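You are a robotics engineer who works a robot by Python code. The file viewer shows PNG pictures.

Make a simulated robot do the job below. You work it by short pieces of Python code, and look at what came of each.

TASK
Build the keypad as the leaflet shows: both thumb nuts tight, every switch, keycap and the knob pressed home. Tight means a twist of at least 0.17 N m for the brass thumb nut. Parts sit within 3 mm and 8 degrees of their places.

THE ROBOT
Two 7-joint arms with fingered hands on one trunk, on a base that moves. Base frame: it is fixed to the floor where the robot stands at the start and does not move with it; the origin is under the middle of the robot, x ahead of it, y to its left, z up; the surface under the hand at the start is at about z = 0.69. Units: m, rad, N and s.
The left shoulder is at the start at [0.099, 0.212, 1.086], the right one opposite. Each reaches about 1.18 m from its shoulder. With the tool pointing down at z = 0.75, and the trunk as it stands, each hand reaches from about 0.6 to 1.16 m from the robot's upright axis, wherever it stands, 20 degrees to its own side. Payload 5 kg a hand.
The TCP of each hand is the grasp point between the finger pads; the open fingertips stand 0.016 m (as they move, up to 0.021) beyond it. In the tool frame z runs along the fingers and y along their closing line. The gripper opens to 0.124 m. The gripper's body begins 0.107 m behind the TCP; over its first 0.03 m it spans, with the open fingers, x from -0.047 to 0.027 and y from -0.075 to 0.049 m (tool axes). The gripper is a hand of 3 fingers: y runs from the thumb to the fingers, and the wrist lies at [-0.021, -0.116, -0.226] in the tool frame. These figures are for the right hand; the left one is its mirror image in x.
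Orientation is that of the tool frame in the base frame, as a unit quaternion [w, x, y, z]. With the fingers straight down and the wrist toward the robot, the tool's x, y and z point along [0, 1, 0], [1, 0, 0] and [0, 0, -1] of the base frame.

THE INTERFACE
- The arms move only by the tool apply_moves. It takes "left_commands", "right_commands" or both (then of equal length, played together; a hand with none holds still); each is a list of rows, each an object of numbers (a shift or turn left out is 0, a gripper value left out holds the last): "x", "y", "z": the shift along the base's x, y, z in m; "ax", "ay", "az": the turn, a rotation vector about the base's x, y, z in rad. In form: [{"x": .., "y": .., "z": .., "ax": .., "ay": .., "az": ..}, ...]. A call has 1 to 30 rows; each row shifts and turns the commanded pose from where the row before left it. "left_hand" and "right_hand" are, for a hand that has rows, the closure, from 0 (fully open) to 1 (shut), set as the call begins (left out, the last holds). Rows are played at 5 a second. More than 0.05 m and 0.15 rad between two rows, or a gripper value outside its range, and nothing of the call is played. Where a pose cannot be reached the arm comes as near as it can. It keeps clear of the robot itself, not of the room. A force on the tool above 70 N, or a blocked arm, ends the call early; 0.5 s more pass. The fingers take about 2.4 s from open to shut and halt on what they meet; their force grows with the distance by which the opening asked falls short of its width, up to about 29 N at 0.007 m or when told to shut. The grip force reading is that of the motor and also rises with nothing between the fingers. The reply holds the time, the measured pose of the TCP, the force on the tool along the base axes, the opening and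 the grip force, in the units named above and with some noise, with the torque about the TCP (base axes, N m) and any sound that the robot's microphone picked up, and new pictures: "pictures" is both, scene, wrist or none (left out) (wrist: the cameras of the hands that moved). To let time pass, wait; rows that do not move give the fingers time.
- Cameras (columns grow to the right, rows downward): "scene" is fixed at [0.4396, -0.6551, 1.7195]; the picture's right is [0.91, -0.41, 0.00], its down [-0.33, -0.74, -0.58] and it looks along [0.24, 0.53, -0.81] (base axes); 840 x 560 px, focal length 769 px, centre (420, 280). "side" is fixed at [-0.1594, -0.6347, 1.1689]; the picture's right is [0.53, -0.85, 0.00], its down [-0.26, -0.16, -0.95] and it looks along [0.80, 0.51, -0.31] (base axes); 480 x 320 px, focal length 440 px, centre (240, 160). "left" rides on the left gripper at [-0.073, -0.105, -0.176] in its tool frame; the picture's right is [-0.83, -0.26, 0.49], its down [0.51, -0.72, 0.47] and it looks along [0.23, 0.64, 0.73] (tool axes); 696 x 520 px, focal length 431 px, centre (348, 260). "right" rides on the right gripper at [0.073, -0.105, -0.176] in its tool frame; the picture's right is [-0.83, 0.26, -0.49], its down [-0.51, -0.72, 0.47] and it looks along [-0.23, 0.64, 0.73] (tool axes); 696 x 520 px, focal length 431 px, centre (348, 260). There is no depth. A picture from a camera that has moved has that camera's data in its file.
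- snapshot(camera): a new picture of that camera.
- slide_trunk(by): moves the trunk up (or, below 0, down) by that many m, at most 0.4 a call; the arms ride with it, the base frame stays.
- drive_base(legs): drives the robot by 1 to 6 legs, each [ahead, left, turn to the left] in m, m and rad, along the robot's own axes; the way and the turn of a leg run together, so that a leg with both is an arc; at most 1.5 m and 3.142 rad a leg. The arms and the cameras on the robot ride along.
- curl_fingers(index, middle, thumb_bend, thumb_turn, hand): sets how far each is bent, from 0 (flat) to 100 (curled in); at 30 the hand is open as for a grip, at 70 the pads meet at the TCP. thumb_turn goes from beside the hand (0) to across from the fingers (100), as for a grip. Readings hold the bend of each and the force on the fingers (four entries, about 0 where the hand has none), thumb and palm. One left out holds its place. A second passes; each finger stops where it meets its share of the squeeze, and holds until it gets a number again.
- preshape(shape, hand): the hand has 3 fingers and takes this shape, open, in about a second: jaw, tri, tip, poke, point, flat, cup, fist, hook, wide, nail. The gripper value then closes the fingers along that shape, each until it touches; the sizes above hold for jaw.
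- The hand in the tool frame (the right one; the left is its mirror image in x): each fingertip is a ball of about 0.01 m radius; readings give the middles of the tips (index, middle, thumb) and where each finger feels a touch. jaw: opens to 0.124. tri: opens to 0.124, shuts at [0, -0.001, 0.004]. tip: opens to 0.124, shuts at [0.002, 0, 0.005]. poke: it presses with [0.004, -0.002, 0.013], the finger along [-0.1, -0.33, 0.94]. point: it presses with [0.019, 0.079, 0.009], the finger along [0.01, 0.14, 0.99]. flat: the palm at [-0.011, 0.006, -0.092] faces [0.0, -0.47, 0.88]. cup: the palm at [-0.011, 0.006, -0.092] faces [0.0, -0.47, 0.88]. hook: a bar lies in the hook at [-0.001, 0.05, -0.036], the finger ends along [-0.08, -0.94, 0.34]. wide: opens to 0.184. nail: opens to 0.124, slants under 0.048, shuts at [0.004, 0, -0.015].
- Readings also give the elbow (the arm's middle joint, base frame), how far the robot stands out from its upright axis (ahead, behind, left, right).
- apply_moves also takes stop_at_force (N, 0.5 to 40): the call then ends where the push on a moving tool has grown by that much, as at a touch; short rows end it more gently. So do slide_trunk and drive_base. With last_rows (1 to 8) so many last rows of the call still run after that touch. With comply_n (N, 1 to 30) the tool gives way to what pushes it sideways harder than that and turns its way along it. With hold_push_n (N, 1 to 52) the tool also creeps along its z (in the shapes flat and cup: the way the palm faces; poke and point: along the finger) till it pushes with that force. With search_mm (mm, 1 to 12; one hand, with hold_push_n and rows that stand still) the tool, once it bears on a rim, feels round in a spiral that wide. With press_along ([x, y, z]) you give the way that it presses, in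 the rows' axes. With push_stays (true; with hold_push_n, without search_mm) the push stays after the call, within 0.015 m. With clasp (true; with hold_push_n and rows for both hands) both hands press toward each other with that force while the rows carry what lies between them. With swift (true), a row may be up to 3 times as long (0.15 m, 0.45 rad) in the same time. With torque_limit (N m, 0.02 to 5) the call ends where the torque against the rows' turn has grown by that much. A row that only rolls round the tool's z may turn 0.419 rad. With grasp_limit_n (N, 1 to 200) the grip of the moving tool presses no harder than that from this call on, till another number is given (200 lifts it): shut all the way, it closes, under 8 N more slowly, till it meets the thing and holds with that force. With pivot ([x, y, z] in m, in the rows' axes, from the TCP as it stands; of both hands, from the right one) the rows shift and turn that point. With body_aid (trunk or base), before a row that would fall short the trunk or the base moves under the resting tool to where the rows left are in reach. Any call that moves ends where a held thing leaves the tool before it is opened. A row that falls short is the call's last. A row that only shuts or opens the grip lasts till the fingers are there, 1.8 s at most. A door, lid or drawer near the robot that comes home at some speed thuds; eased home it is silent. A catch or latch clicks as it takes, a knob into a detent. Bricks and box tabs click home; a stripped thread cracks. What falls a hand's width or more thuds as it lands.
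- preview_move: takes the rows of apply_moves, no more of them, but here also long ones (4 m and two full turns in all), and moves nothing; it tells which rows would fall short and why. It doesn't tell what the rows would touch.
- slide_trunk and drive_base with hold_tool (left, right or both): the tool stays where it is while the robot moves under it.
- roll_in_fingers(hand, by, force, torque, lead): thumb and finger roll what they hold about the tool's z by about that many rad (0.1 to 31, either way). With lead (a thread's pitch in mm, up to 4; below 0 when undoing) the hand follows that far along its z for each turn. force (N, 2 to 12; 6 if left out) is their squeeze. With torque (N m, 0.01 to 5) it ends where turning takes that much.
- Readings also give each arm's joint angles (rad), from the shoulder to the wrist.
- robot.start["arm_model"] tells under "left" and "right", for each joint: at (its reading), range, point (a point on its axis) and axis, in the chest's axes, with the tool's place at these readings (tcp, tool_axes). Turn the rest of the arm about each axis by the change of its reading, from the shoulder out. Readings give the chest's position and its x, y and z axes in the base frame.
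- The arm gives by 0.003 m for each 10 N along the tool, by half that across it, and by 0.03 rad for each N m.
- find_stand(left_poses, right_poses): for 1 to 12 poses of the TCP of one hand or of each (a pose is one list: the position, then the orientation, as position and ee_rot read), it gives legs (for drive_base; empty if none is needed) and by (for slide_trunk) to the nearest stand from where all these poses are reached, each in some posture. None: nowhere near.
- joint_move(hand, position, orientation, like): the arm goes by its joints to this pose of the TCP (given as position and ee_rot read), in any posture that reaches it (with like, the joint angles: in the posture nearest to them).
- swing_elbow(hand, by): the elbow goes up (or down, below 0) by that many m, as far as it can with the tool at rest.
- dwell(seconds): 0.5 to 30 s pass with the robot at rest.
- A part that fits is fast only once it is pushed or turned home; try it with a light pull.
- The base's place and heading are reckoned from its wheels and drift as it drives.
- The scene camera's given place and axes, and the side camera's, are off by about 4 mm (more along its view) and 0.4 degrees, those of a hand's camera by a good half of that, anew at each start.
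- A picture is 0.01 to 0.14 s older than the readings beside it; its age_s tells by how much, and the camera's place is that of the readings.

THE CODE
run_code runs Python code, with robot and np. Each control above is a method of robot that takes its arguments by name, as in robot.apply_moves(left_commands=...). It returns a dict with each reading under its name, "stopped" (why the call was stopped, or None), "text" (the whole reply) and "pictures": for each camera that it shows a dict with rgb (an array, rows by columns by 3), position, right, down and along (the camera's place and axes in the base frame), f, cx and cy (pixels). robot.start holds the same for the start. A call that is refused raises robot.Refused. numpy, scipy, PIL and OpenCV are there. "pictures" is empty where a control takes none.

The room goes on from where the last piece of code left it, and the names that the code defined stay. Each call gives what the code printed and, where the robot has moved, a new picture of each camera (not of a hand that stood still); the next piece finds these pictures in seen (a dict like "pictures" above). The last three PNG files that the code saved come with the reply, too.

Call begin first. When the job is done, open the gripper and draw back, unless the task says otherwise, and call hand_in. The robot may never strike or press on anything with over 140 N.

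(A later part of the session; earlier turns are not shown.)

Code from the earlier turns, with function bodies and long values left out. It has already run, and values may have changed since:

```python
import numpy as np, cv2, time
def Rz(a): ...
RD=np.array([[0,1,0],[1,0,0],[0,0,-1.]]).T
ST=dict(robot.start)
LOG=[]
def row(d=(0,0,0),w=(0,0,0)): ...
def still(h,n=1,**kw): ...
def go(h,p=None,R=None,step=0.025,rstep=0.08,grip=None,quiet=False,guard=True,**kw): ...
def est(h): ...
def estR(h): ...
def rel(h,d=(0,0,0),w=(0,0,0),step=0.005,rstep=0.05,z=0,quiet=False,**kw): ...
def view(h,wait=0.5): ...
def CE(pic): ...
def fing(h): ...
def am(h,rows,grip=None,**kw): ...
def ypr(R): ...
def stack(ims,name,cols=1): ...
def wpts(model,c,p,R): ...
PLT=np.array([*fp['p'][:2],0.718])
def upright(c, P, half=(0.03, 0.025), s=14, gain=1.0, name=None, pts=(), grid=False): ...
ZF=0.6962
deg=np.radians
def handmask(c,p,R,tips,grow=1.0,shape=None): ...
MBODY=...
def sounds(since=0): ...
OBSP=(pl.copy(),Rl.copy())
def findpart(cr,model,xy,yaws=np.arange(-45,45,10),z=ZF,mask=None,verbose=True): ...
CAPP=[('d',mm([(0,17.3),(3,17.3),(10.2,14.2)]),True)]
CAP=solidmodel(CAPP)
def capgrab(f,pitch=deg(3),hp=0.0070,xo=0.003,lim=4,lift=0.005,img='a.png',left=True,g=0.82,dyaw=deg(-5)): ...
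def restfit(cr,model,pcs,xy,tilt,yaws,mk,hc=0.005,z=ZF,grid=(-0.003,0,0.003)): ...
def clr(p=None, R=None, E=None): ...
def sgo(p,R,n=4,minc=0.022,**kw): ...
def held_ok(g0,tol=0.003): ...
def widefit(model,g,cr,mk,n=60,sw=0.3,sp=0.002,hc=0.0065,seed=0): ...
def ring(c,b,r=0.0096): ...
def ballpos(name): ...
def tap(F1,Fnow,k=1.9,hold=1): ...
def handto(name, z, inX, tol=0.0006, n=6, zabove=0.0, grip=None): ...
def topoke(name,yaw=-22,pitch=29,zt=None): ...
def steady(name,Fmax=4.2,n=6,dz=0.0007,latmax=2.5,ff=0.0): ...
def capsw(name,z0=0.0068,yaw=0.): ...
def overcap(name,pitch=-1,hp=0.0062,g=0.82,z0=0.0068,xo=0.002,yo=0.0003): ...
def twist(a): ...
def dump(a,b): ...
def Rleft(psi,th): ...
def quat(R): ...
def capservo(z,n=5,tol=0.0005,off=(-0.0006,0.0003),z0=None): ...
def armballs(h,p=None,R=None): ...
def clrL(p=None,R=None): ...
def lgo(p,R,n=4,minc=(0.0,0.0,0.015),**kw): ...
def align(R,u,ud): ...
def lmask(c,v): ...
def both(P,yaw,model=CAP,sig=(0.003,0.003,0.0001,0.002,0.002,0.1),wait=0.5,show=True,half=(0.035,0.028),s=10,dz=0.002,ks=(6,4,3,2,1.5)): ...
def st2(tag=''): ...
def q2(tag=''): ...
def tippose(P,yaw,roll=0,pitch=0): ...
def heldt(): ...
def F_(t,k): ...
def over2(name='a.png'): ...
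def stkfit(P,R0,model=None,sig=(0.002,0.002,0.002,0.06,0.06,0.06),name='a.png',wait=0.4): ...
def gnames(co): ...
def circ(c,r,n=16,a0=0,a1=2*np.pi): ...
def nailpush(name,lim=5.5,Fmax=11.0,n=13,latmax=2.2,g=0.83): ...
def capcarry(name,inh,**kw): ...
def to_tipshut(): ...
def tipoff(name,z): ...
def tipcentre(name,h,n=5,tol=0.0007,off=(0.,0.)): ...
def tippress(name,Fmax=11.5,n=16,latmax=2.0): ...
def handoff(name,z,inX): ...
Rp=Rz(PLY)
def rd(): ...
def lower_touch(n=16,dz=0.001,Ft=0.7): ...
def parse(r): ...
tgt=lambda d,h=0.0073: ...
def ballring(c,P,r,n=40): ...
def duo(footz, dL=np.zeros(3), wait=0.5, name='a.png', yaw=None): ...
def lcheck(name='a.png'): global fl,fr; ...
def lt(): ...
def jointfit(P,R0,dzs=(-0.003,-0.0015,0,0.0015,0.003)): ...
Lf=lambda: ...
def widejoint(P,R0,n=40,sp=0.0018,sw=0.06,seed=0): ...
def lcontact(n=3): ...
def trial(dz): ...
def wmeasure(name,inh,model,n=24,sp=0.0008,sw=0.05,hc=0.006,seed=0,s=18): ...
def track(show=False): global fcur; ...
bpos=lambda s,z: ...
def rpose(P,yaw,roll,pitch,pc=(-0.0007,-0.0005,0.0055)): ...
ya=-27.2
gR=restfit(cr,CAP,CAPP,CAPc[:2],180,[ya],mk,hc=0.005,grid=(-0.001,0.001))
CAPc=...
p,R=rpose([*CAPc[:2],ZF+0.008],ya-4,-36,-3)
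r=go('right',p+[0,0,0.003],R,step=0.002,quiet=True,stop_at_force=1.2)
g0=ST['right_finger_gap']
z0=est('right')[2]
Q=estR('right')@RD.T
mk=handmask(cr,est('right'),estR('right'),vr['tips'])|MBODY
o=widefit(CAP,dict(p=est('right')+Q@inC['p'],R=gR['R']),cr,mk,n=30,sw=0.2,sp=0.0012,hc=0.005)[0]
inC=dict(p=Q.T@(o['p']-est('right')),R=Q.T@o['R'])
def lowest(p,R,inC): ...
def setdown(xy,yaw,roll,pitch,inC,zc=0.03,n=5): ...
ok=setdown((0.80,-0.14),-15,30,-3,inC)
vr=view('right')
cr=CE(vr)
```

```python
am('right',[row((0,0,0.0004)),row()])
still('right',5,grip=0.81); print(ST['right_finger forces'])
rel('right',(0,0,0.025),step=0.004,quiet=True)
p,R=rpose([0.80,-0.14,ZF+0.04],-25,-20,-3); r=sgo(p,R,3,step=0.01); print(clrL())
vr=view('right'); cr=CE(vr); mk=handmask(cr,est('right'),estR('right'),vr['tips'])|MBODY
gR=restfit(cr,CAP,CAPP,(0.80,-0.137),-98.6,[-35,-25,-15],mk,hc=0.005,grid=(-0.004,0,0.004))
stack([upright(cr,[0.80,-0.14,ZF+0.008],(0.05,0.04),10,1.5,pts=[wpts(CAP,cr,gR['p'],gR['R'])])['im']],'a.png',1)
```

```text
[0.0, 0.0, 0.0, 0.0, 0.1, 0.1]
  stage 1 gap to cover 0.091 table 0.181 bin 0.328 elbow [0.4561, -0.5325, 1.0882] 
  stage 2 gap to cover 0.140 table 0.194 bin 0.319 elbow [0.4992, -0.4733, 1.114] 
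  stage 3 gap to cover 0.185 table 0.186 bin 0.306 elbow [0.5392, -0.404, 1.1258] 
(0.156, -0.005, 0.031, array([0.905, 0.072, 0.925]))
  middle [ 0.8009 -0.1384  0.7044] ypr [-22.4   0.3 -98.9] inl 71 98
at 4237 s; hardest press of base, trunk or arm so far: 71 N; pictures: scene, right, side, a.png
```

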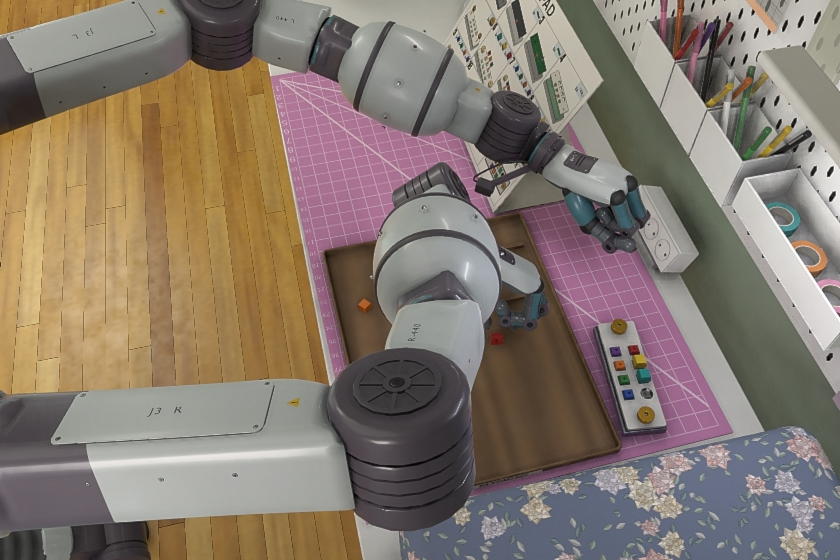

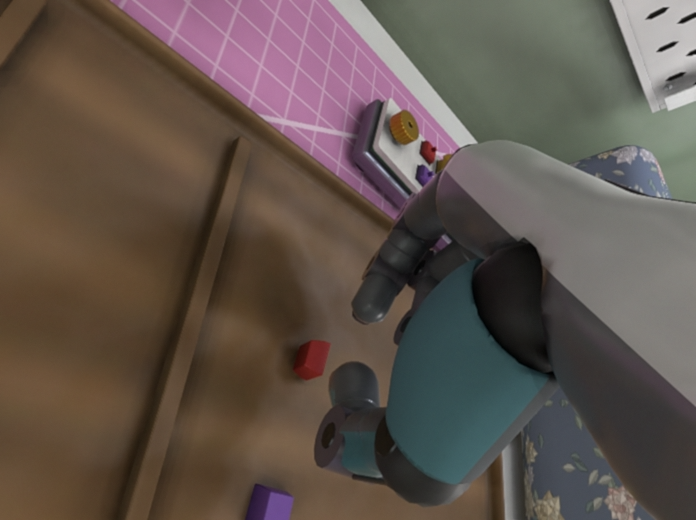

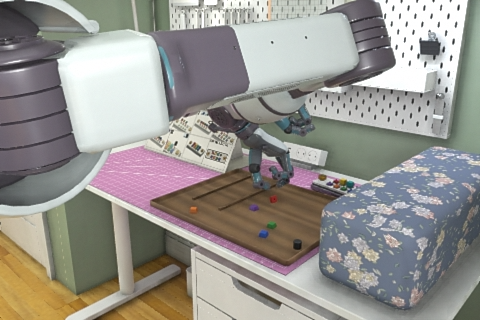

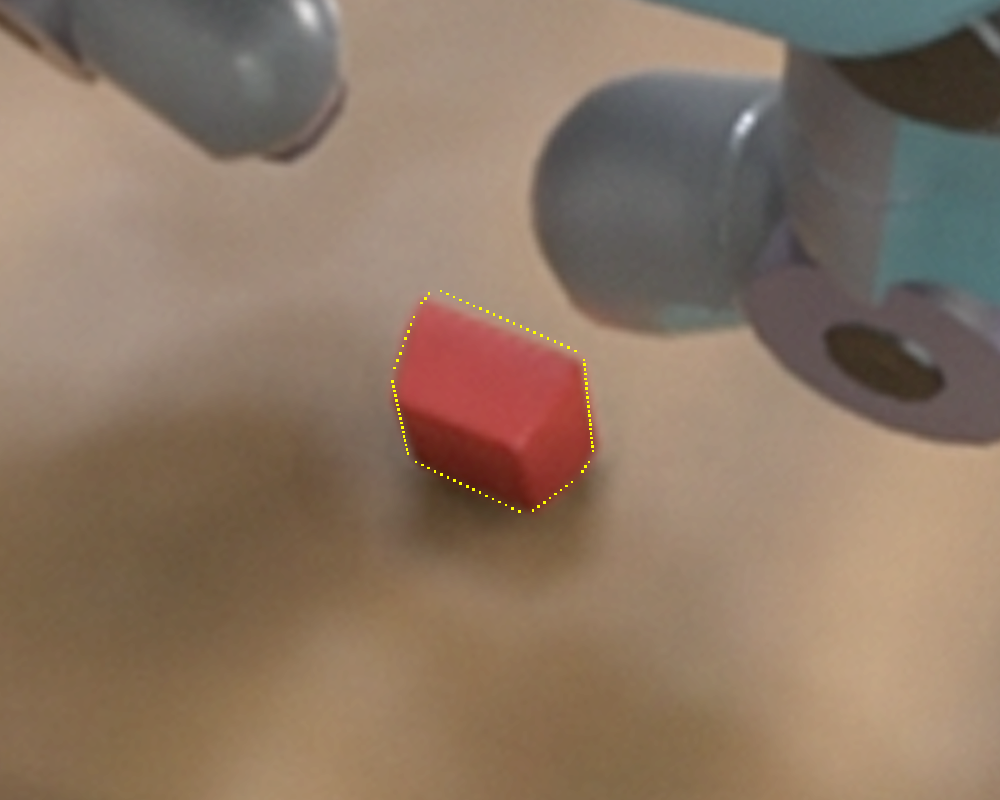

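```python
print(clrL([1.0,-0.11,0.90],estR('left')),clrL([0.99,0.0,0.93],estR('left')))
r=lgo([1.0,-0.11,0.90],estR('left'),n=2,minc=(0,-0.02,0.02))
if r is not None: r=lgo([0.99,0.0,0.93],estR('left'),n=2,minc=(0,-0.02,0.02))
CAPc=gR['c'].copy(); ya=ypr(gR['R'])[0]
def sidepose(CAPc,ya):
    lf=Rz(deg(ya))[:,1]
    return rpose(np.array([*CAPc[:2],ZF+0.0098])-lf*0.0025,ya-4,-32,-1)
p,R=sidepose(CAPc,ya)
if r is not None:
    r=sgo(p+[0,0,0.018],R,2,step=0.005,stop_at_force=1.5); print(clrL())
    vr=view('right'); cr=CE(vr); mk=handmask(cr,est('right'),estR('right'),vr['tips'])|MBODY
    gR=restfit(cr,CAP,CAPP,CAPc[:2],-98.6,[ya],mk,hc=0.005,grid=(-0.001,0.001))
    if gR['inl']>0.6*gR['n']: CAPc=(CAPc+gR['c'])/2; ya=(ya+ypr(gR['R'])[0])/2
    p,R=sidepose(CAPc,ya)
    r=go('right',p+[0,0,0.002],R,step=0.003,quiet=True,stop_at_force=1.2); print(r['stopped'])
    t=lower_touch(2,Ft=0.6)
    vr=view('right'); cr=CE(vr); stack([upright(cr,CAPc+[0,0,0.003],(0.04,0.03),13,1.5)['im']],'a.png',1); print(np.round((est('right')-p)*1000,1))
```

```text
(0.218, 0.06, 0.043, array([0.897, 0.105, 0.99 ])) (0.238, 0.089, 0.121, array([0.887, 0.215, 1.02 ]))
  stage 1 gap to table 0.189 leaflet 0.028 right arm 0.041 elbow [0.5604, 0.3482, 1.0702]  []
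  stage 2 gap to table 0.222 leaflet 0.060 right arm 0.042 elbow [0.5546, 0.3639, 1.0976]  []
  stage 1 gap to table 0.237 leaflet 0.075 right arm 0.077 elbow [0.5387, 0.4038, 1.1113]  []
  stage 2 gap to table 0.252 leaflet 0.090 right arm 0.120 elbow [0.5212, 0.4392, 1.1266]  []
  stage 1 gap to cover 0.185 table 0.171 bin 0.304 elbow [0.5475, -0.3762, 1.1195] 
  stage 2 gap to cover 0.189 table 0.153 bin 0.305 elbow [0.5573, -0.3505, 1.1168] 
(0.252, 0.09, 0.088, array([0.887, 0.215, 1.021]))
  middle [ 0.8018 -0.1398  0.7044] ypr [-19.8   0.3 -98.9] inl 77 90
None
   z 4.8 est 5.3 [-0.4  0.5  0.1] [0.1, 0.1, 0.0, 0.0, 0.0, 0.0] 0.024 [[0.0024, 0.0064, -0.008], None, [0.002, -0.0104, -0.006]]
   z 3.6 est 4.1 [ 0.  -0.3  0.1] [0.0, 0.0, 0.1, 0.0, 0.1, 0.0] 0.024 [[0.0024, 0.0064, -0.008], None, [0.002, -0.0104, -0.006]]
[ 0.1  0.3 -0.7]
at 4249 s; hardest press of base, trunk or arm so far: 71 N; pictures: scene, right, left, side, a.png
```

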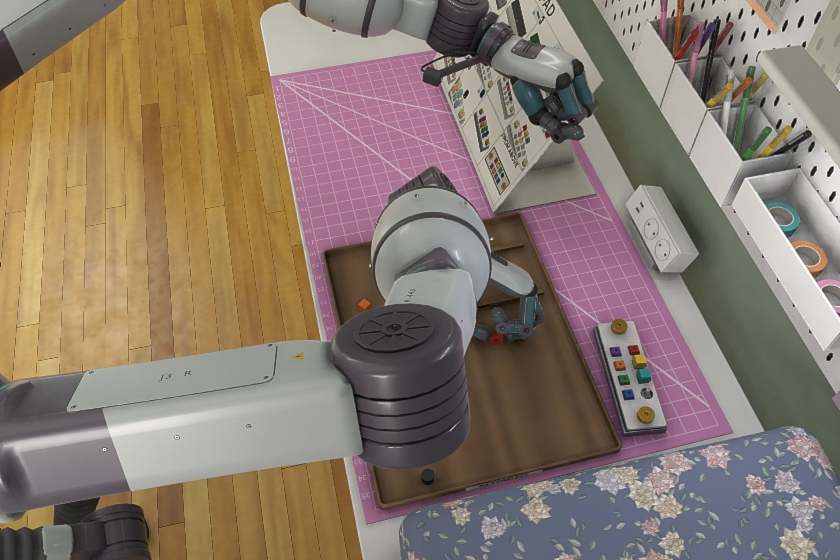

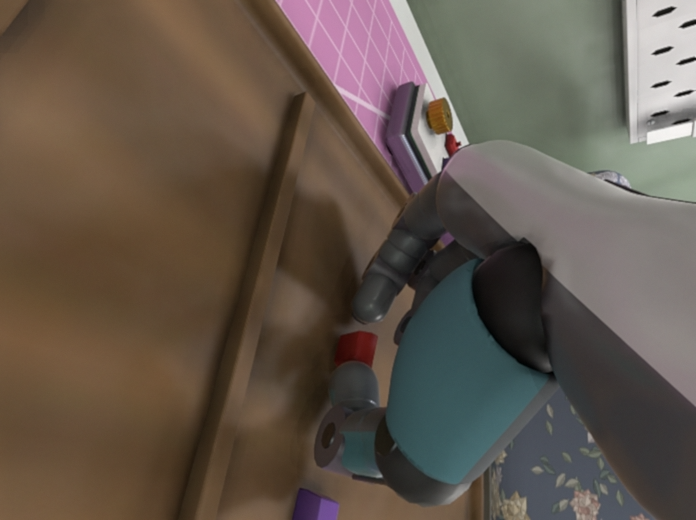

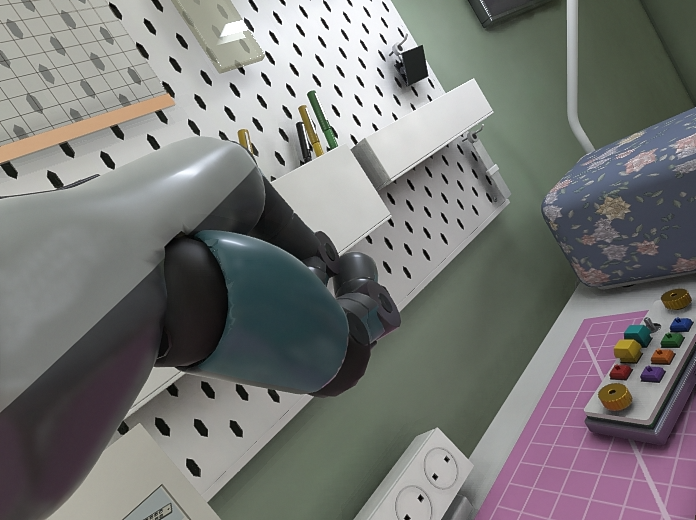

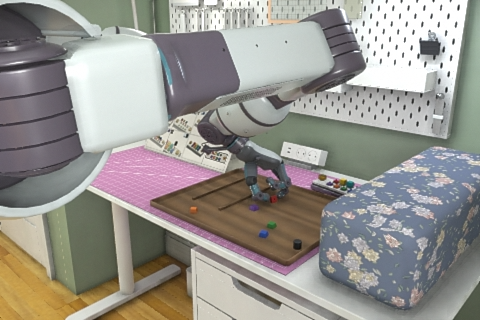

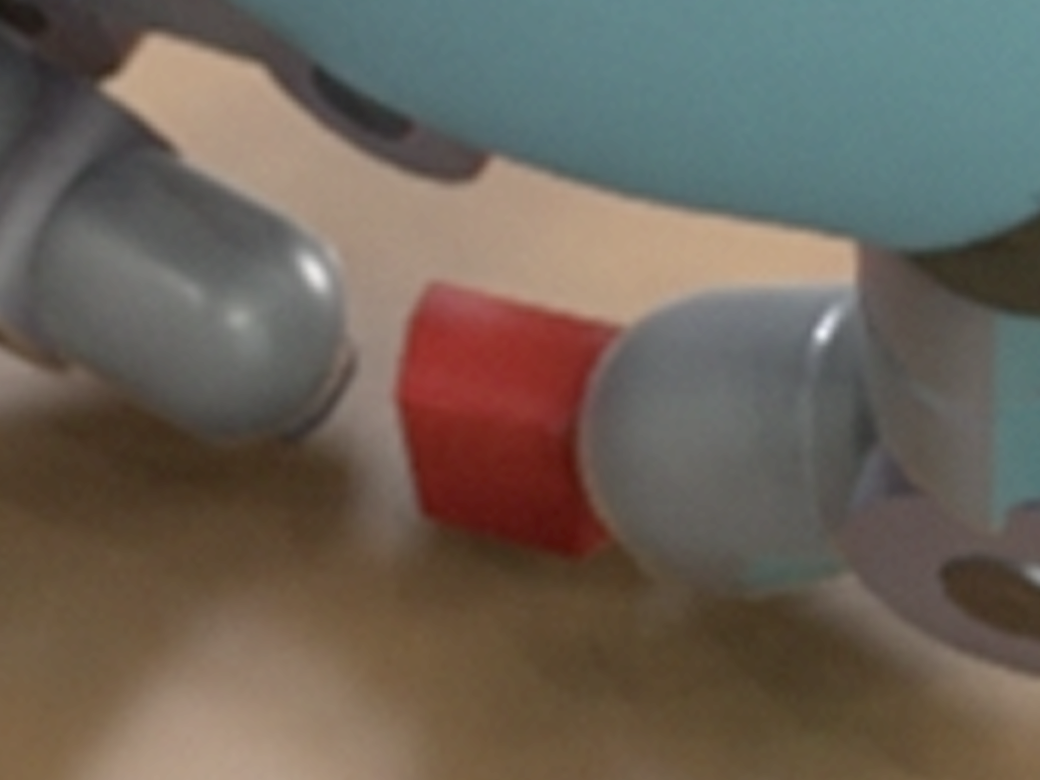

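```python
still('right',3,grip=0.87); still('right',8,grip=1.0,grasp_limit_n=3.2); fing('right'); print(ST['right_touch'],ST['right_mean force']); g0=ST['right_finger_gap']; z0=est('right')[2]
if min(ST['right_finger forces'][0],ST['right_finger forces'][4])>1.5:
    rel('right',(0,0,0.008),step=0.002,quiet=True); held_ok(g0); print(ST['right_touch'])
Q=estR('right')@RD.T; inC=dict(p=Q.T@(gR['p']+[0,0,est('right')[2]-z0]-est('right')),R=Q.T@gR['R'])
vr=view('right'); cr=CE(vr); mk=handmask(cr,est('right'),estR('right'),vr['tips'])|MBODY
o=widefit(CAP,dict(p=est('right')+Q@inC['p'],R=gR['R']),cr,mk,n=30,sw=0.2,sp=0.0012,hc=0.005)[0]
inC=dict(p=Q.T@(o['p']-est('right')),R=Q.T@o['R'])
stack([upright(cr,o['p'],(0.04,0.03),13,1.5,pts=[wpts(CAP,cr,o['p'],o['R'])])['im']],'a.png',1)
```

```text
tips [[0.0048, 0.0158, -0.0139], [-0.0132, -0.0033, -0.0643], [0.0033, -0.0173, -0.0173]] forces [2.8, 0.0, 0.0, 0.0, 2.7, 0.1] gap 0.0121 gf 3.2
[[0.0007, 0.0075, -0.0104], None, [-0.0001, -0.0085, -0.0134]] [-0.06, 0.14, 0.07]
   gap 0.0121 2.7 2.9 held
[[0.0006, 0.0079, -0.0099], None, [0.0005, -0.0081, -0.013]]
   [ 0.8028 -0.1399  0.7134] [ -28.8    8.5 -104.6] axis [ 0.43  0.87 -0.25] 46 46
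   [ 0.8026 -0.1396  0.7135] [ -26.7    7.2 -104.4] axis [ 0.41  0.88 -0.25] 45 45
   [ 0.8025 -0.1388  0.7139] [ -27.1    7.9 -106.1] axis [ 0.4   0.87 -0.28] 44 44
   [ 0.8025 -0.14    0.7132] [ -24.1    5.3 -104.3] axis [ 0.38  0.89 -0.25] 44 44
   [ 0.8023 -0.1386  0.714 ] [ -25.5    6.3 -105.6] axis [ 0.39  0.88 -0.27] 44 44
at 4254 s; hardest press of base, trunk or arm so far: 71 N; pictures: scene, right, side, a.png
```

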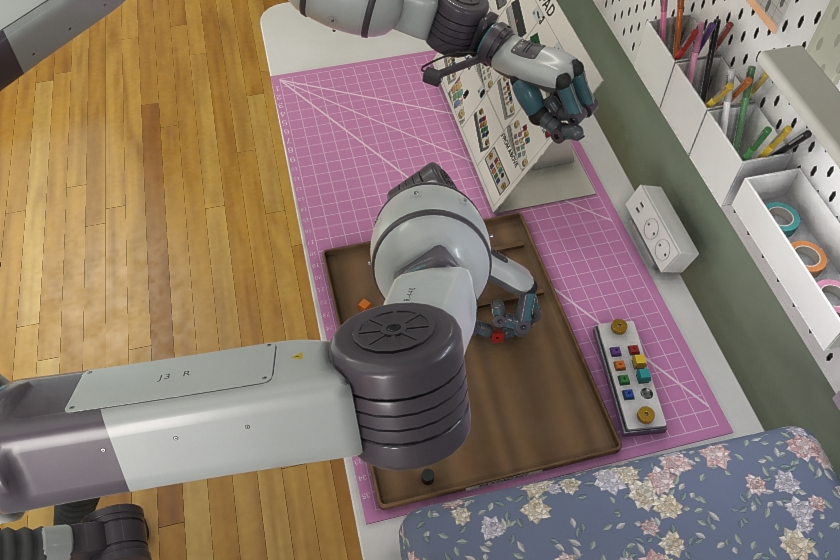

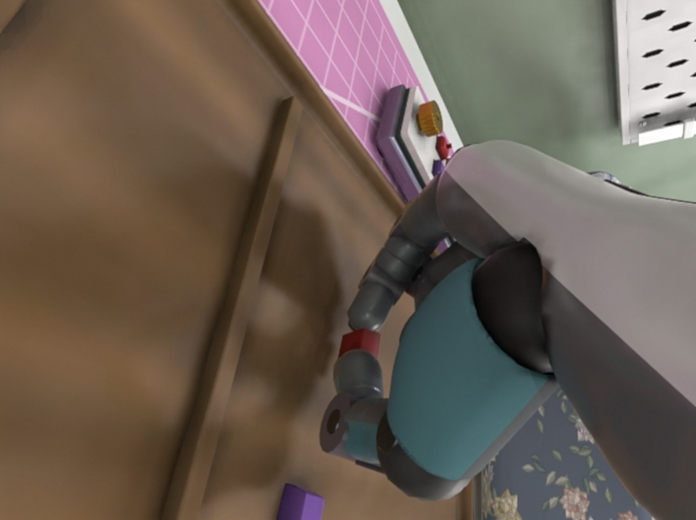

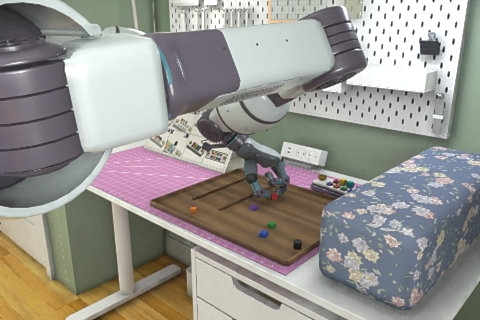

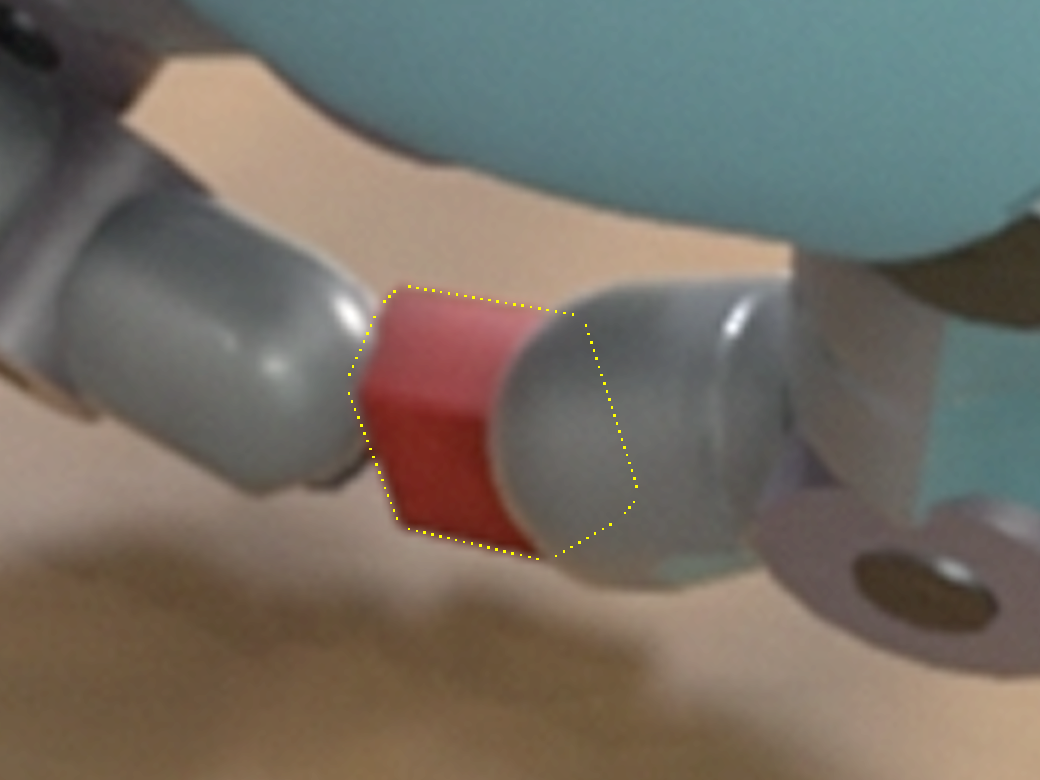

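```python
rel('right',(0,0,0.012),step=0.004,quiet=True)
ok=setdown((0.805,-0.134),-15,28,-1,inC); print(ok,clr())
if ok:
    am('right',[row((0,0,0.0004)),row()])
    still('right',5,grip=0.81); print(ST['right_finger forces'])
    rel('right',(0,0,0.025),step=0.004,quiet=True)
    p,R=rpose([0.805,-0.14,ZF+0.045],-20,0,-1); r=sgo(p,R,2,step=0.01)
    vr=view('right'); cr=CE(vr); mk=handmask(cr,est('right'),estR('right'),vr['tips'])|MBODY
    f=findpart(cr,CAP,(0.805,-0.137),[-30,-15,0],mask=mk)
    stack([upright(cr,[0.805,-0.137,ZF+0.008],(0.05,0.04),10,1.5,pts=[wpts(CAP,cr,f['p'],f['R'])])['im']],'a.png',1)
```

```text
stage 1 gap to cover 0.178 table 0.174 bin 0.314 elbow [0.5352, -0.4083, 1.1233] 
  stage 2 gap to cover 0.144 table 0.182 bin 0.321 elbow [0.513, -0.4548, 1.1105] 
  stage 3 gap to cover 0.112 table 0.179 bin 0.328 elbow [0.4821, -0.5024, 1.097] 
  stage 4 gap to cover 0.077 table 0.166 bin 0.335 elbow [0.4507, -0.5354, 1.0783] 
  stage 5 gap to cover 0.038 table 0.143 bin 0.342 elbow [0.4231, -0.5658, 1.0533] 
   gap 0.0121 2.8 2.7 held
lowest 0.021 axis [0.21 0.67 0.72]
  stage 1 gap to cover 0.032 table 0.135 bin 0.343 elbow [0.4219, -0.5654, 1.0497] 
  stage 2 gap to cover 0.027 table 0.128 bin 0.344 elbow [0.4268, -0.5642, 1.0478] 
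   z 7.9 est 8.5 [-0.1 -0.2 -0. ] [2.7, 0.1, 0.1, 0.0, 2.7, 0.0] 0.0121 [[0.0002, 0.0082, -0.0102], None, [0.0004, -0.0075, -0.0129]]
   z 7.2 est 7.5 [0.  0.4 0.2] [2.7, 0.0, 0.0, 0.1, 2.7, 0.0] 0.0121 [[0.0008, 0.0084, -0.0094], None, [0.0007, -0.0075, -0.0129]]
   z 5.4 est 6.3 [0.2 0.  0. ] [2.7, 0.0, 0.0, 0.0, 2.7, 0.1] 0.0121 [[0.0011, 0.0085, -0.0096], None, [-0.0002, -0.0076, -0.0129]]
   z 6.1 est 5.4 [0.2 0.1 0.1] [2.8, 0.0, 0.0, 0.1, 2.7, 0.1] 0.0121 [[0.0018, 0.008, -0.0096], None, [0.0004, -0.0074, -0.0132]]
   z 4.2 est 4.4 [ 0.1 -0.5 -0.3] [2.7, 0.0, 0.0, 0.0, 2.8, 0.1] 0.0121 [[0.0007, 0.0082, -0.0104], None, [-0.0006, -0.0079, -0.0128]]
   z 3.8 est 3.5 [-0.1  0.1  1. ] [2.9, 0.0, 0.0, 0.1, 2.9, 0.0] 0.0121 [[-0.0006, 0.0083, -0.0086], None, [0.0001, -0.0079, -0.0128]]
True (np.float64(0.021), np.float64(0.122), np.float64(0.346), array([ 0.666, -0.223,  0.892]))
[0.0, 0.0, 0.1, 0.0, 0.1, 0.0]
  stage 1 gap to cover 0.088 table 0.177 bin 0.334 elbow [0.4563, -0.5321, 1.0846] 
  stage 2 gap to cover 0.129 table 0.193 bin 0.328 elbow [0.4902, -0.4864, 1.1065] 
  part [ 0.8045 -0.1365  0.6962] yaw -10.5 inl 74 74
at 4278 s; hardest press of base, trunk or arm so far: 71 N; pictures: scene, right, side, a.png
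```

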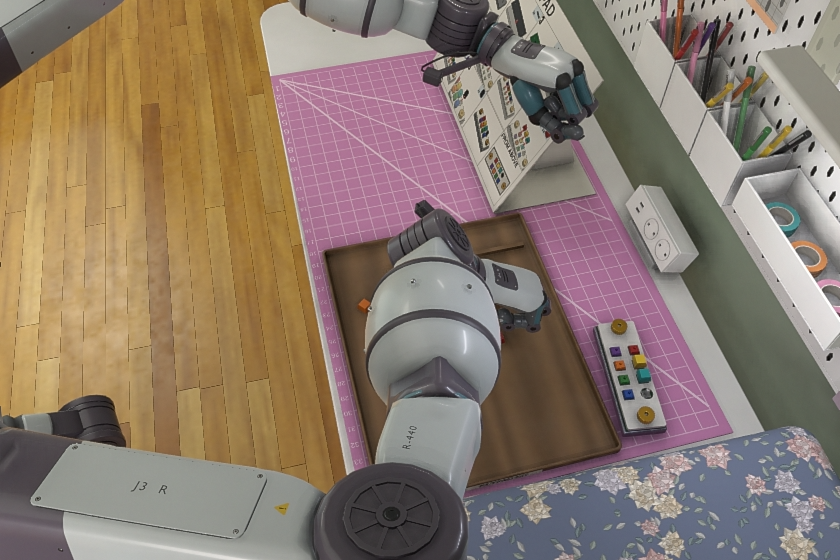

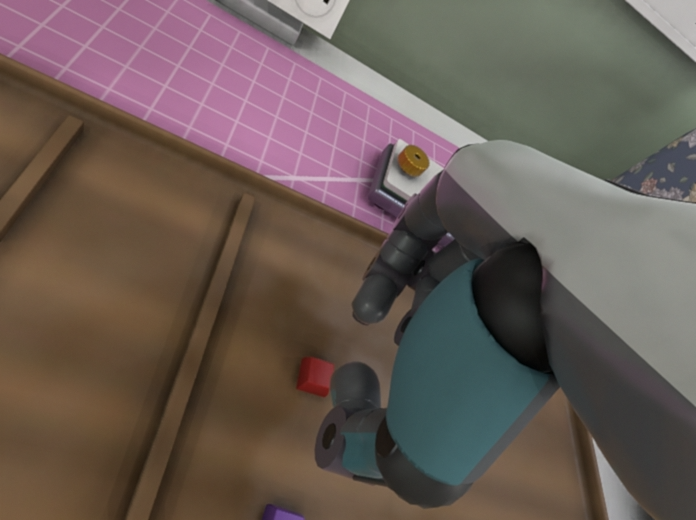

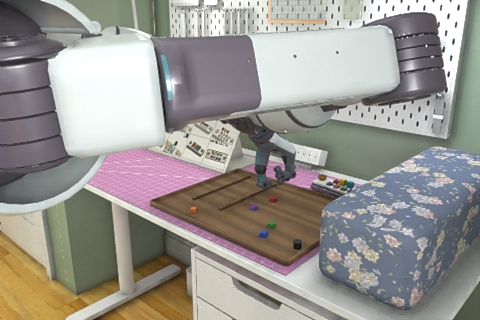

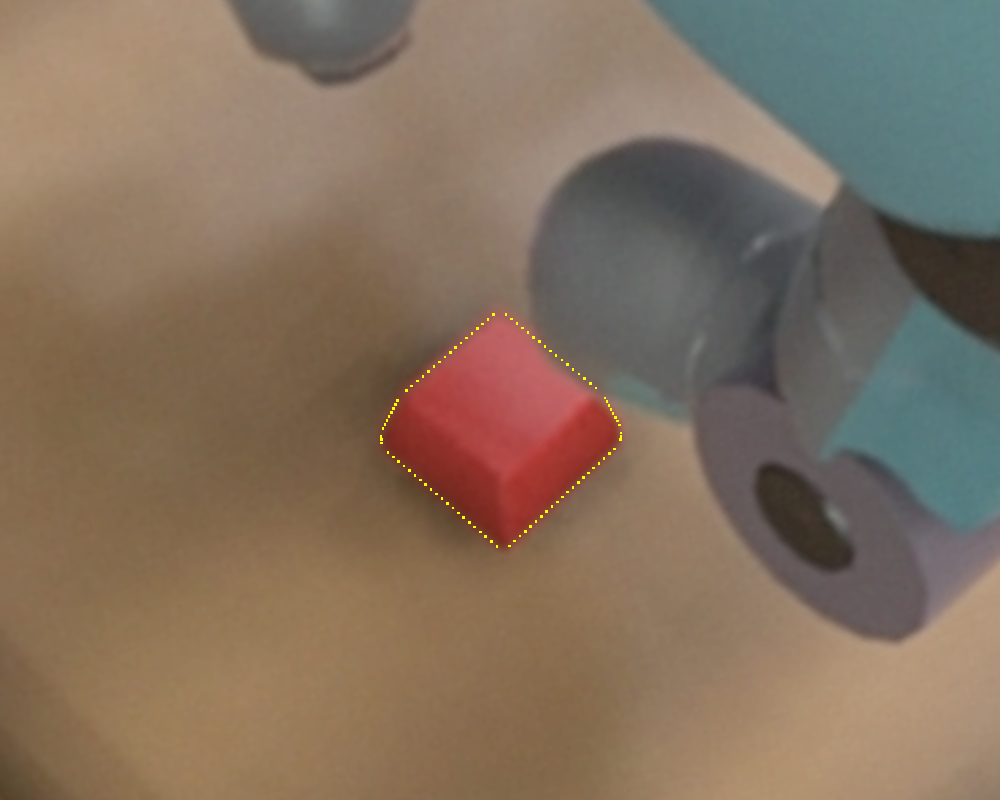

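```python
fRed=f
r=lgo([1.0,-0.11,0.90],OBSP[1],n=2,minc=(0,-0.02,0.03))
if r is not None: r=lgo(OBSP[0],OBSP[1],n=3,minc=(0,-0.06,0.03))
for r in LOG:
    d=parse(r)
    if 'time_s' not in d or 'right_position' not in d: continue
    t=float(d['time_s'])
    if any(a-7<t<a+7 for a in (3470.5,3529.6,3591.6)) or 2783<t<2789 or 2304<t<2309:
        pp=np.array(eval(d['right_position'])); F=np.array(eval(d.get('right_mean force',d['right_wrist_force']))); ff=eval(d['right_finger forces'])
        print(t,np.round(Rp.T@(pp-PLT)*1000,1),np.round(Rp.T@F,1),d['right_finger_gap'],ff[0],ff[4],d['right_shape'],d.get('heard',''))
```

```text
stage 1 gap to table 0.235 leaflet 0.073 right arm 0.118 elbow [0.5406, 0.4029, 1.1109]  []
  stage 2 gap to table 0.220 leaflet 0.058 right arm 0.084 elbow [0.5565, 0.3635, 1.0932]  []
  stage 1 gap to table 0.185 leaflet 0.023 right arm 0.074 elbow [0.5589, 0.3487, 1.067]  []
  stage 2 gap to table 0.150 leaflet -0.012 right arm 0.073 elbow [0.559, 0.3361, 1.0372]  []
  stage 3 gap to table 0.116 leaflet -0.044 right arm 0.073 elbow [0.5604, 0.318, 1.0116]  []
2304.6 [ 8.7 33.  31.2] [0.4 0.1 1.8] 0.0 2.4 0.0 poke 
2305.9 [ 8.6 33.5 31.1] [0.8 0.1 4.6] 0.0 5.0 0.0 poke 
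2307.6 [ 9.  33.3 27.3] [ 0.1 -0.1  1.6] 0.0 2.2 0.1 poke pop
2783.5 [ 8.2 32.4 27.9] [-1.1  0.3  2. ] 0.0001 2.0 0.0 poke 
2784.8 [ 6.7 32.7 27.8] [-0.8  0.1  2.9] 0.0001 2.7 0.0 poke 
2786.1 [ 8.3 32.1 29.4] [ 1.5 -0.1  3.8] 0.0001 5.9 0.1 poke 
2787.4 [ 9.2 31.8 31.6] [ 1.4 -1.4  9. ] 0.0001 9.3 0.1 poke snap, pop
3464.2 [12.9 33.4  7.7] [-0.2 -0.5  3.4] 0.0091 5.1 5.7 nail 
3465.1 [12.9 33.4  7.5] [ 0.5 -0.3  4.3] 0.0097 5.7 6.4 nail 
3466.0 [12.9 33.4  7.5] [ 0.  -0.6  5. ] 0.0097 5.6 6.5 nail 
3466.9 [13.  33.5  7.9] [ 0.3 -0.2  5. ] 0.0096 5.8 5.3 nail 
3467.8 [12.9 33.3  7.8] [0.5 0.6 6.1] 0.0094 6.1 5.9 nail 
3468.7 [12.9 33.2  7.7] [-0.   0.9  7.8] 0.0095 6.8 7.1 nail 
3469.6 [12.9 33.2  7.7] [0.3 0.7 7.7] 0.0095 7.0 7.2 nail 
3470.5 [12.9 33.3  7.4] [-0.9  0.7  8.7] 0.0099 7.8 8.1 nail snap
3472.0 [12.6 32.6  3.7] [-0.1  0.3  1.3] 0.0213 0.0 0.3 nail 
3472.5 [12.6 32.6  3.8] [ 0.3 -0.2  0.1] 0.0215 0.0 0.1 nail 
3475.0 [14.6 33.9 32. ] [ 0.3 -0.5  0.9] 0.0215 0.0 0.1 nail 
3475.9 [13.6 33.5 44.3] [-0.6 -0.6  0.7] 0.0215 0.0 0.0 nail 
3477.4 [-89.5  -7.2  46.3] [ 0.4  0.1 -1.2] 0.0217 0.2 0.1 nail 
3523.2 [13.5 10.9  6.5] [ 0.5 -0.   1.7] 0.0108 3.4 2.6 nail 
3524.1 [13.5 10.7  6.6] [ 0.5 -0.7  1.8] 0.0101 5.2 5.1 nail 
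3525.0 [13.5 10.7  6.5] [ 0.3 -0.7  3.8] 0.0105 5.7 5.8 nail 
3525.9 [13.3 10.4  6.3] [0.8 0.7 5. ] 0.0106 6.4 6.2 nail 
3526.8 [13.7  9.   6.1] [-1.4 -0.4  7. ] 0.0111 5.7 8.2 nail 
3527.7 [13.4  8.9  6.1] [0.  0.2 6.6] 0.0111 6.7 7.3 nail 
3528.7 [13.4  8.7  6. ] [0.8 0.9 7.5] 0.011 8.3 8.0 nail 
3529.6 [13.8  8.6  5.7] [-1.4  0.4  9.2] 0.0114 7.7 9.6 nail snap
3530.5 [14.3 10.7  6.5] [-1.6  1.3  6.1] 0.0108 6.3 7.9 nail 
3531.4 [14.1 10.9  6.7] [ 0.1 -0.4  3.9] 0.0107 6.5 6.1 nail 
3532.3 [14.3 10.6  6.9] [0.9 1.2 1.5] 0.0102 6.1 5.0 nail 
3533.3 [13.7  8.9  7.6] [-0.2  0.9 -0.6] 0.0097 4.0 4.2 nail 
3535.3 [13.9  9.1  7.9] [-0.1 -0.1 -0.3] 0.0205 0.0 0.0 nail 
3535.8 [13.9  9.1  7.9] [-0.   0.1 -0.2] 0.0205 0.0 0.0 nail 
3585.3 [ 13.5 -12.9   7.3] [-0.1  0.6  2.5] 0.0091 6.1 6.3 nail 
3586.2 [ 13.7 -13.1   6. ] [0.2 1.7 3.4] 0.0094 6.7 6.6 nail 
3587.1 [ 13.6 -13.    6.1] [0.6 0.7 3.3] 0.0093 6.3 6.0 nail 
3588.0 [ 14. -13.   6.] [-1.4 -0.   4. ] 0.0095 5.5 7.5 nail 
3588.9 [ 13.9 -12.9   5.9] [-0.1 -0.4  5.4] 0.0098 7.0 7.4 nail 
3589.8 [ 13.9 -12.9   5.9] [-0.1 -0.2  5.4] 0.0098 7.0 7.3 nail 
3590.7 [ 13.8 -12.9   5.6] [ 0.1 -0.8  8.2] 0.0103 8.2 8.5 nail 
3591.6 [ 14.5 -14.    4.7] [-1.8 -1.  10.6] 0.0108 7.3 10.0 nail snap
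3592.5 [ 14.4 -13.9   4.9] [-0.  -0.5  5.9] 0.0104 6.7 7.0 nail 
3593.4 [ 12.7 -14.6   7.1] [-2.5  0.4  2.2] 0.0095 4.2 7.5 nail 
3594.3 [ 12.6 -13.1   8.6] [-2.8 -0.  -0.5] 0.0088 3.2 5.7 nail 
3596.3 [ 12.9 -13.3   8.9] [-0.6  0.1 -0.3] 0.0215 0.1 0.0 nail 
3596.8 [ 13.  -13.2   8.9] [-0.1 -0.   0.2] 0.0215 0.0 0.1 nail
at 4284 s; hardest press of base, trunk or arm so far: 71 N; pictures: scene, left, side
```

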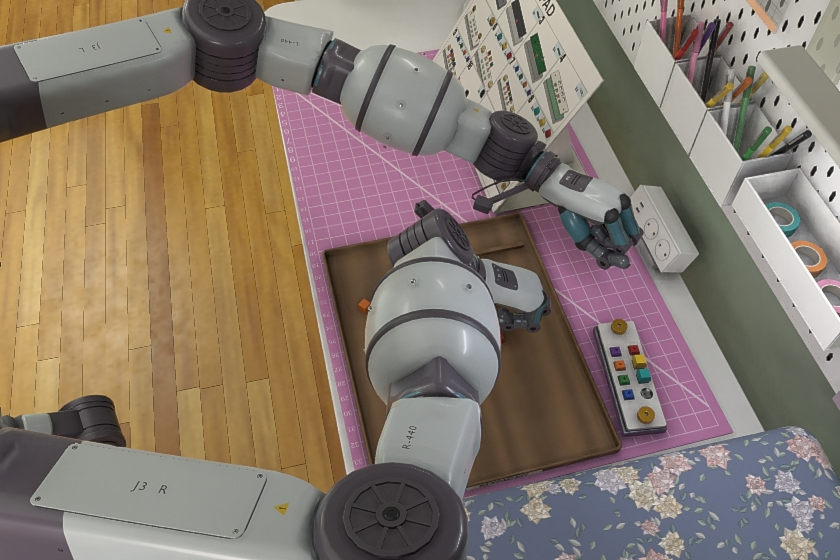

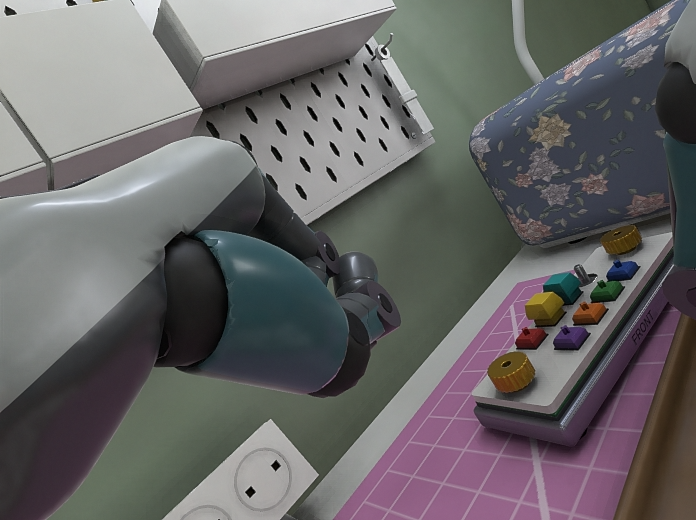

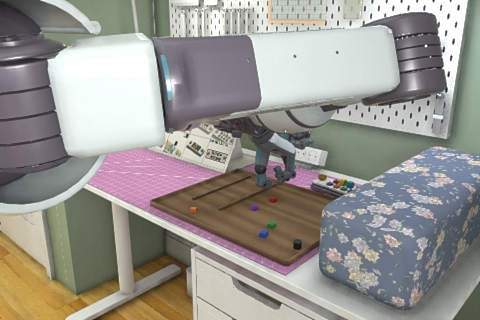

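```python
still('right',2,grip=0.82)
inh=capgrab(fRed,pitch=deg(-1),hp=0.0062,lim=2.5,xo=0.002,left=False); print(ST['right_touch'])
```

```text
part [ 0.8061 -0.1354  0.6962] yaw -10.3 inl 66 68
  part [ 0.8058 -0.1357  0.6962] yaw -9.7 inl 61 61
R t=4289.7 p=[ 0.8058 -0.1378  0.698 ] est=[ 0.8059 -0.1378  0.6971] F=[0.0, -0.7, -0.2] T=[0.0, 0.02, -0.01] gap=0.0233 gf=0.1 elz=1.09
R t=4293.8 p=[ 0.8059 -0.1375  0.6978] est=[ 0.8059 -0.1377  0.6972] F=[-0.3, -0.2, 0.9] T=[0.01, 0.02, 0.01] gap=0.0103 gf=2.5 elz=1.09 |left_mean force: [0.08, -0.05, -0.12] |right_mean force: [0.16, -0.08, 0.44] |right_touch: [[-0.0019, 0.0065, -0.0055], None, [-0.0021, -0.0094, -0.0061]] |hardest press of base, trunk or arm so far: 71 N |stops so far: 1
  tips [[0.0047, 0.0142, -0.0147], [-0.0128, -0.0039, -0.0623], [0.0031, -0.0168, -0.0169]] forces [2.2, 0.0, 0.0, 0.0, 2.1, 0.0] gap 0.0103 gf 2.5
  tips [[0.0047, 0.0142, -0.0147], [-0.0128, -0.0039, -0.0623], [0.0031, -0.0168, -0.0169]] forces [2.0, 0.0, 0.0, 0.1, 2.1, 0.1] gap 0.0102 gf 2.5
  in hand [-1.3  2.1 -0.9] yaw 6.9 tilt [0.  0.3] inl 52 55
[[-0.0002, 0.0062, -0.0056], None, [-0.0033, -0.0092, -0.0061]]
at 4295 s; hardest press of base, trunk or arm so far: 71 N; pictures: scene, right, side, a.png
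```

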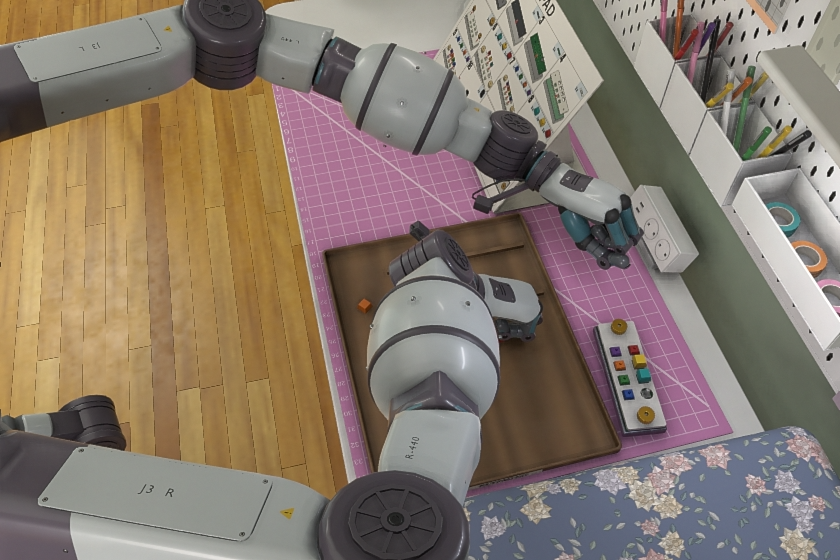

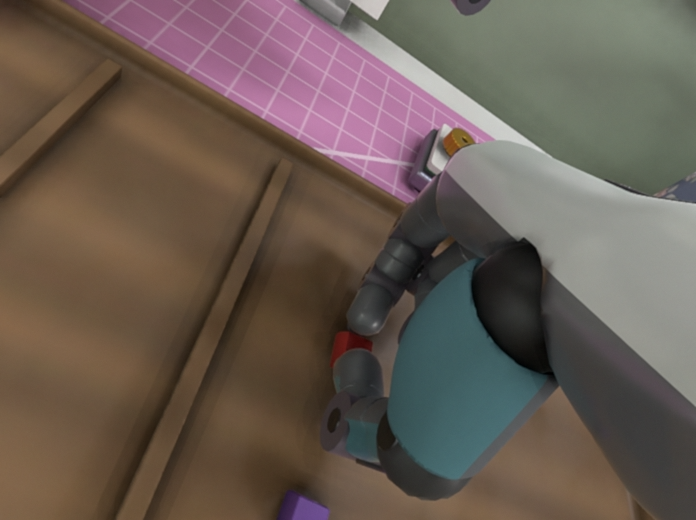

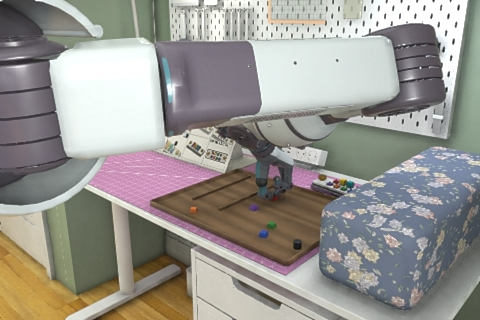

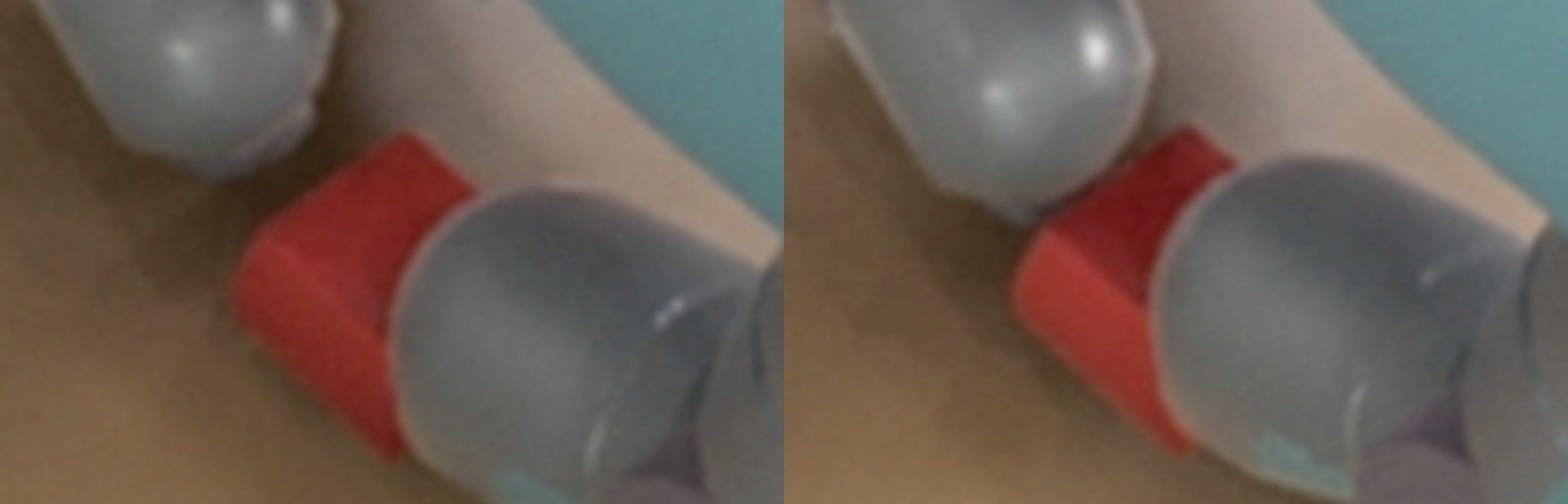

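```python
n0=len(LOG); f=capcarry('red',inh,off=(-0.0006,0.0004)); print(sounds(n0),clrL())
```

```text
gap 0.0102 2.1 2.0 held
R t=4304.2 p=[ 0.9751 -0.2495  0.7353] est=[ 0.9761 -0.2504  0.7361] F=[0.0, -0.3, 0.3] T=[0.01, 0.03, 0.02] gap=0.0101 gf=2.8 elz=1.10 eR=[-0.002, -0.0, -0.002] |right_touch: [[-0.0006, 0.0066, -0.0057], None, [-0.0027, -0.0093, -0.0059]] |hardest press of base, trunk or arm so far: 71 N |stops so far: 1
(np.float64(0.113), np.float64(0.194), np.float64(0.14), array([ 0.866, -0.221,  0.964]))
   gap 0.0101 1.8 2.0 held
   seen [ 0.02 -0.07 17.13] [-1.4  0.8  0.2] 100 109 F [0.1 0.5 0. ] 0.0101 2.0 1.9
   seen [-0.26 -0.03 15.28] [-0.2  1.1  0.3] 100 109 F [ 0.1 -0.   0. ] 0.0101 1.9 1.9
   seen [-1.4   1.01 14.31] [-0.4  1.6 -0.5] 102 109 F [ 0.1 -0.1 -0.3] 0.0101 1.9 1.9
   seen [-1.53  1.01 13.45] [-0.9  1.1 -1.6] 97 108 F [ 0.2  0.1 -0.1] 0.0101 1.9 1.9
   seen [-0.58  0.9  13.43] [-1.2  1.2 -1.6] 98 106 F [-0.1 -0.3 -0. ] 0.0101 1.8 1.9
   seen [-0.65 -0.16 12.28] [-0.3  1.3 -1. ] 97 104 F [ 0.1 -0.4 -0.2] 0.0101 2.0 1.9
   seen [-0.67 -0.12 12.3 ] [-0.2  1.3 -0.8] 97 107 F [-0.1  0.4 -0.1] 0.0101 1.9 1.9
   seen [-0.66 -0.14 12.28] [-0.3  1.6 -0.8] 99 106 F [-0.1 -0.2 -0.3] 0.0101 2.0 1.8
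   seen [-0.62  0.87 12.42] [-0.3  1.8 -1.9] 95 105 F [-0.2  0.2 -0.1] 0.0101 1.8 1.9
   seen [-0.78  0.91 11.48] [-1.2  3.1 -2.1] 98 107 F [-0.2  0.2 -0.1] 0.0101 1.8 2.0
   seen [-0.59  1.14 10.39] [-0.2  1.7 -0.6] 101 113 F [ 0.1  0.1 -0.3] 0.0101 1.9 1.9
   seen [-0.56  1.14 10.3 ] [ 0.1  1.3 -0.2] 108 120 F [ 0.1 -0.6  0.3] 0.0101 1.9 2.0
   seen [-0.64  0.12 10.31] [-0.2  1.5 -0.1] 101 114 F [-0.2 -0.1  0.3] 0.0101 1.9 2.0
   seen [-0.76  0.27 10.38] [-0.1  1.8  0.1] 96 108 F [ 0.1 -0.2 -0.1] 0.0101 1.9 1.9
   seen [-0.91  1.15  9.41] [-0.5  2.9 -2.1] 106 118 F [-0.2  0.1 -0.2] 0.0101 1.9 2.1
   seen [-0.87  0.33  9.7 ] [-0.6  3.  -0.9] 94 105 F [-0.1  0.1 -0.1] 0.0101 1.9 2.0
   seen [-0.95  0.43  8.71] [-1.2  4.2 -1. ] 83 108 F [0.  0.2 0.2] 0.0101 2.0 2.0
   seen [-0.96  0.38  8.74] [-1.6  4.8 -1.5] 75 101 F [ 0.1  0.1 -0. ] 0.0101 2.0 1.9
   seen [-0.98  0.58  8.05] [-0.2  5.  -0.9] 89 101 F [-1.9  0.5  0.6] 0.01 1.3 3.3
   seen [-1.23  0.56  7.46] [-0.1  2.7 -0.3] 94 105 F [-0.4  0.2  2. ] 0.0101 2.6 2.4
  seek ends: down
[] (0.116, -0.044, 0.035, array([0.906, 0.073, 0.884]))
at 4325 s; hardest press of base, trunk or arm so far: 71 N; pictures: scene, right, side, a.png
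```

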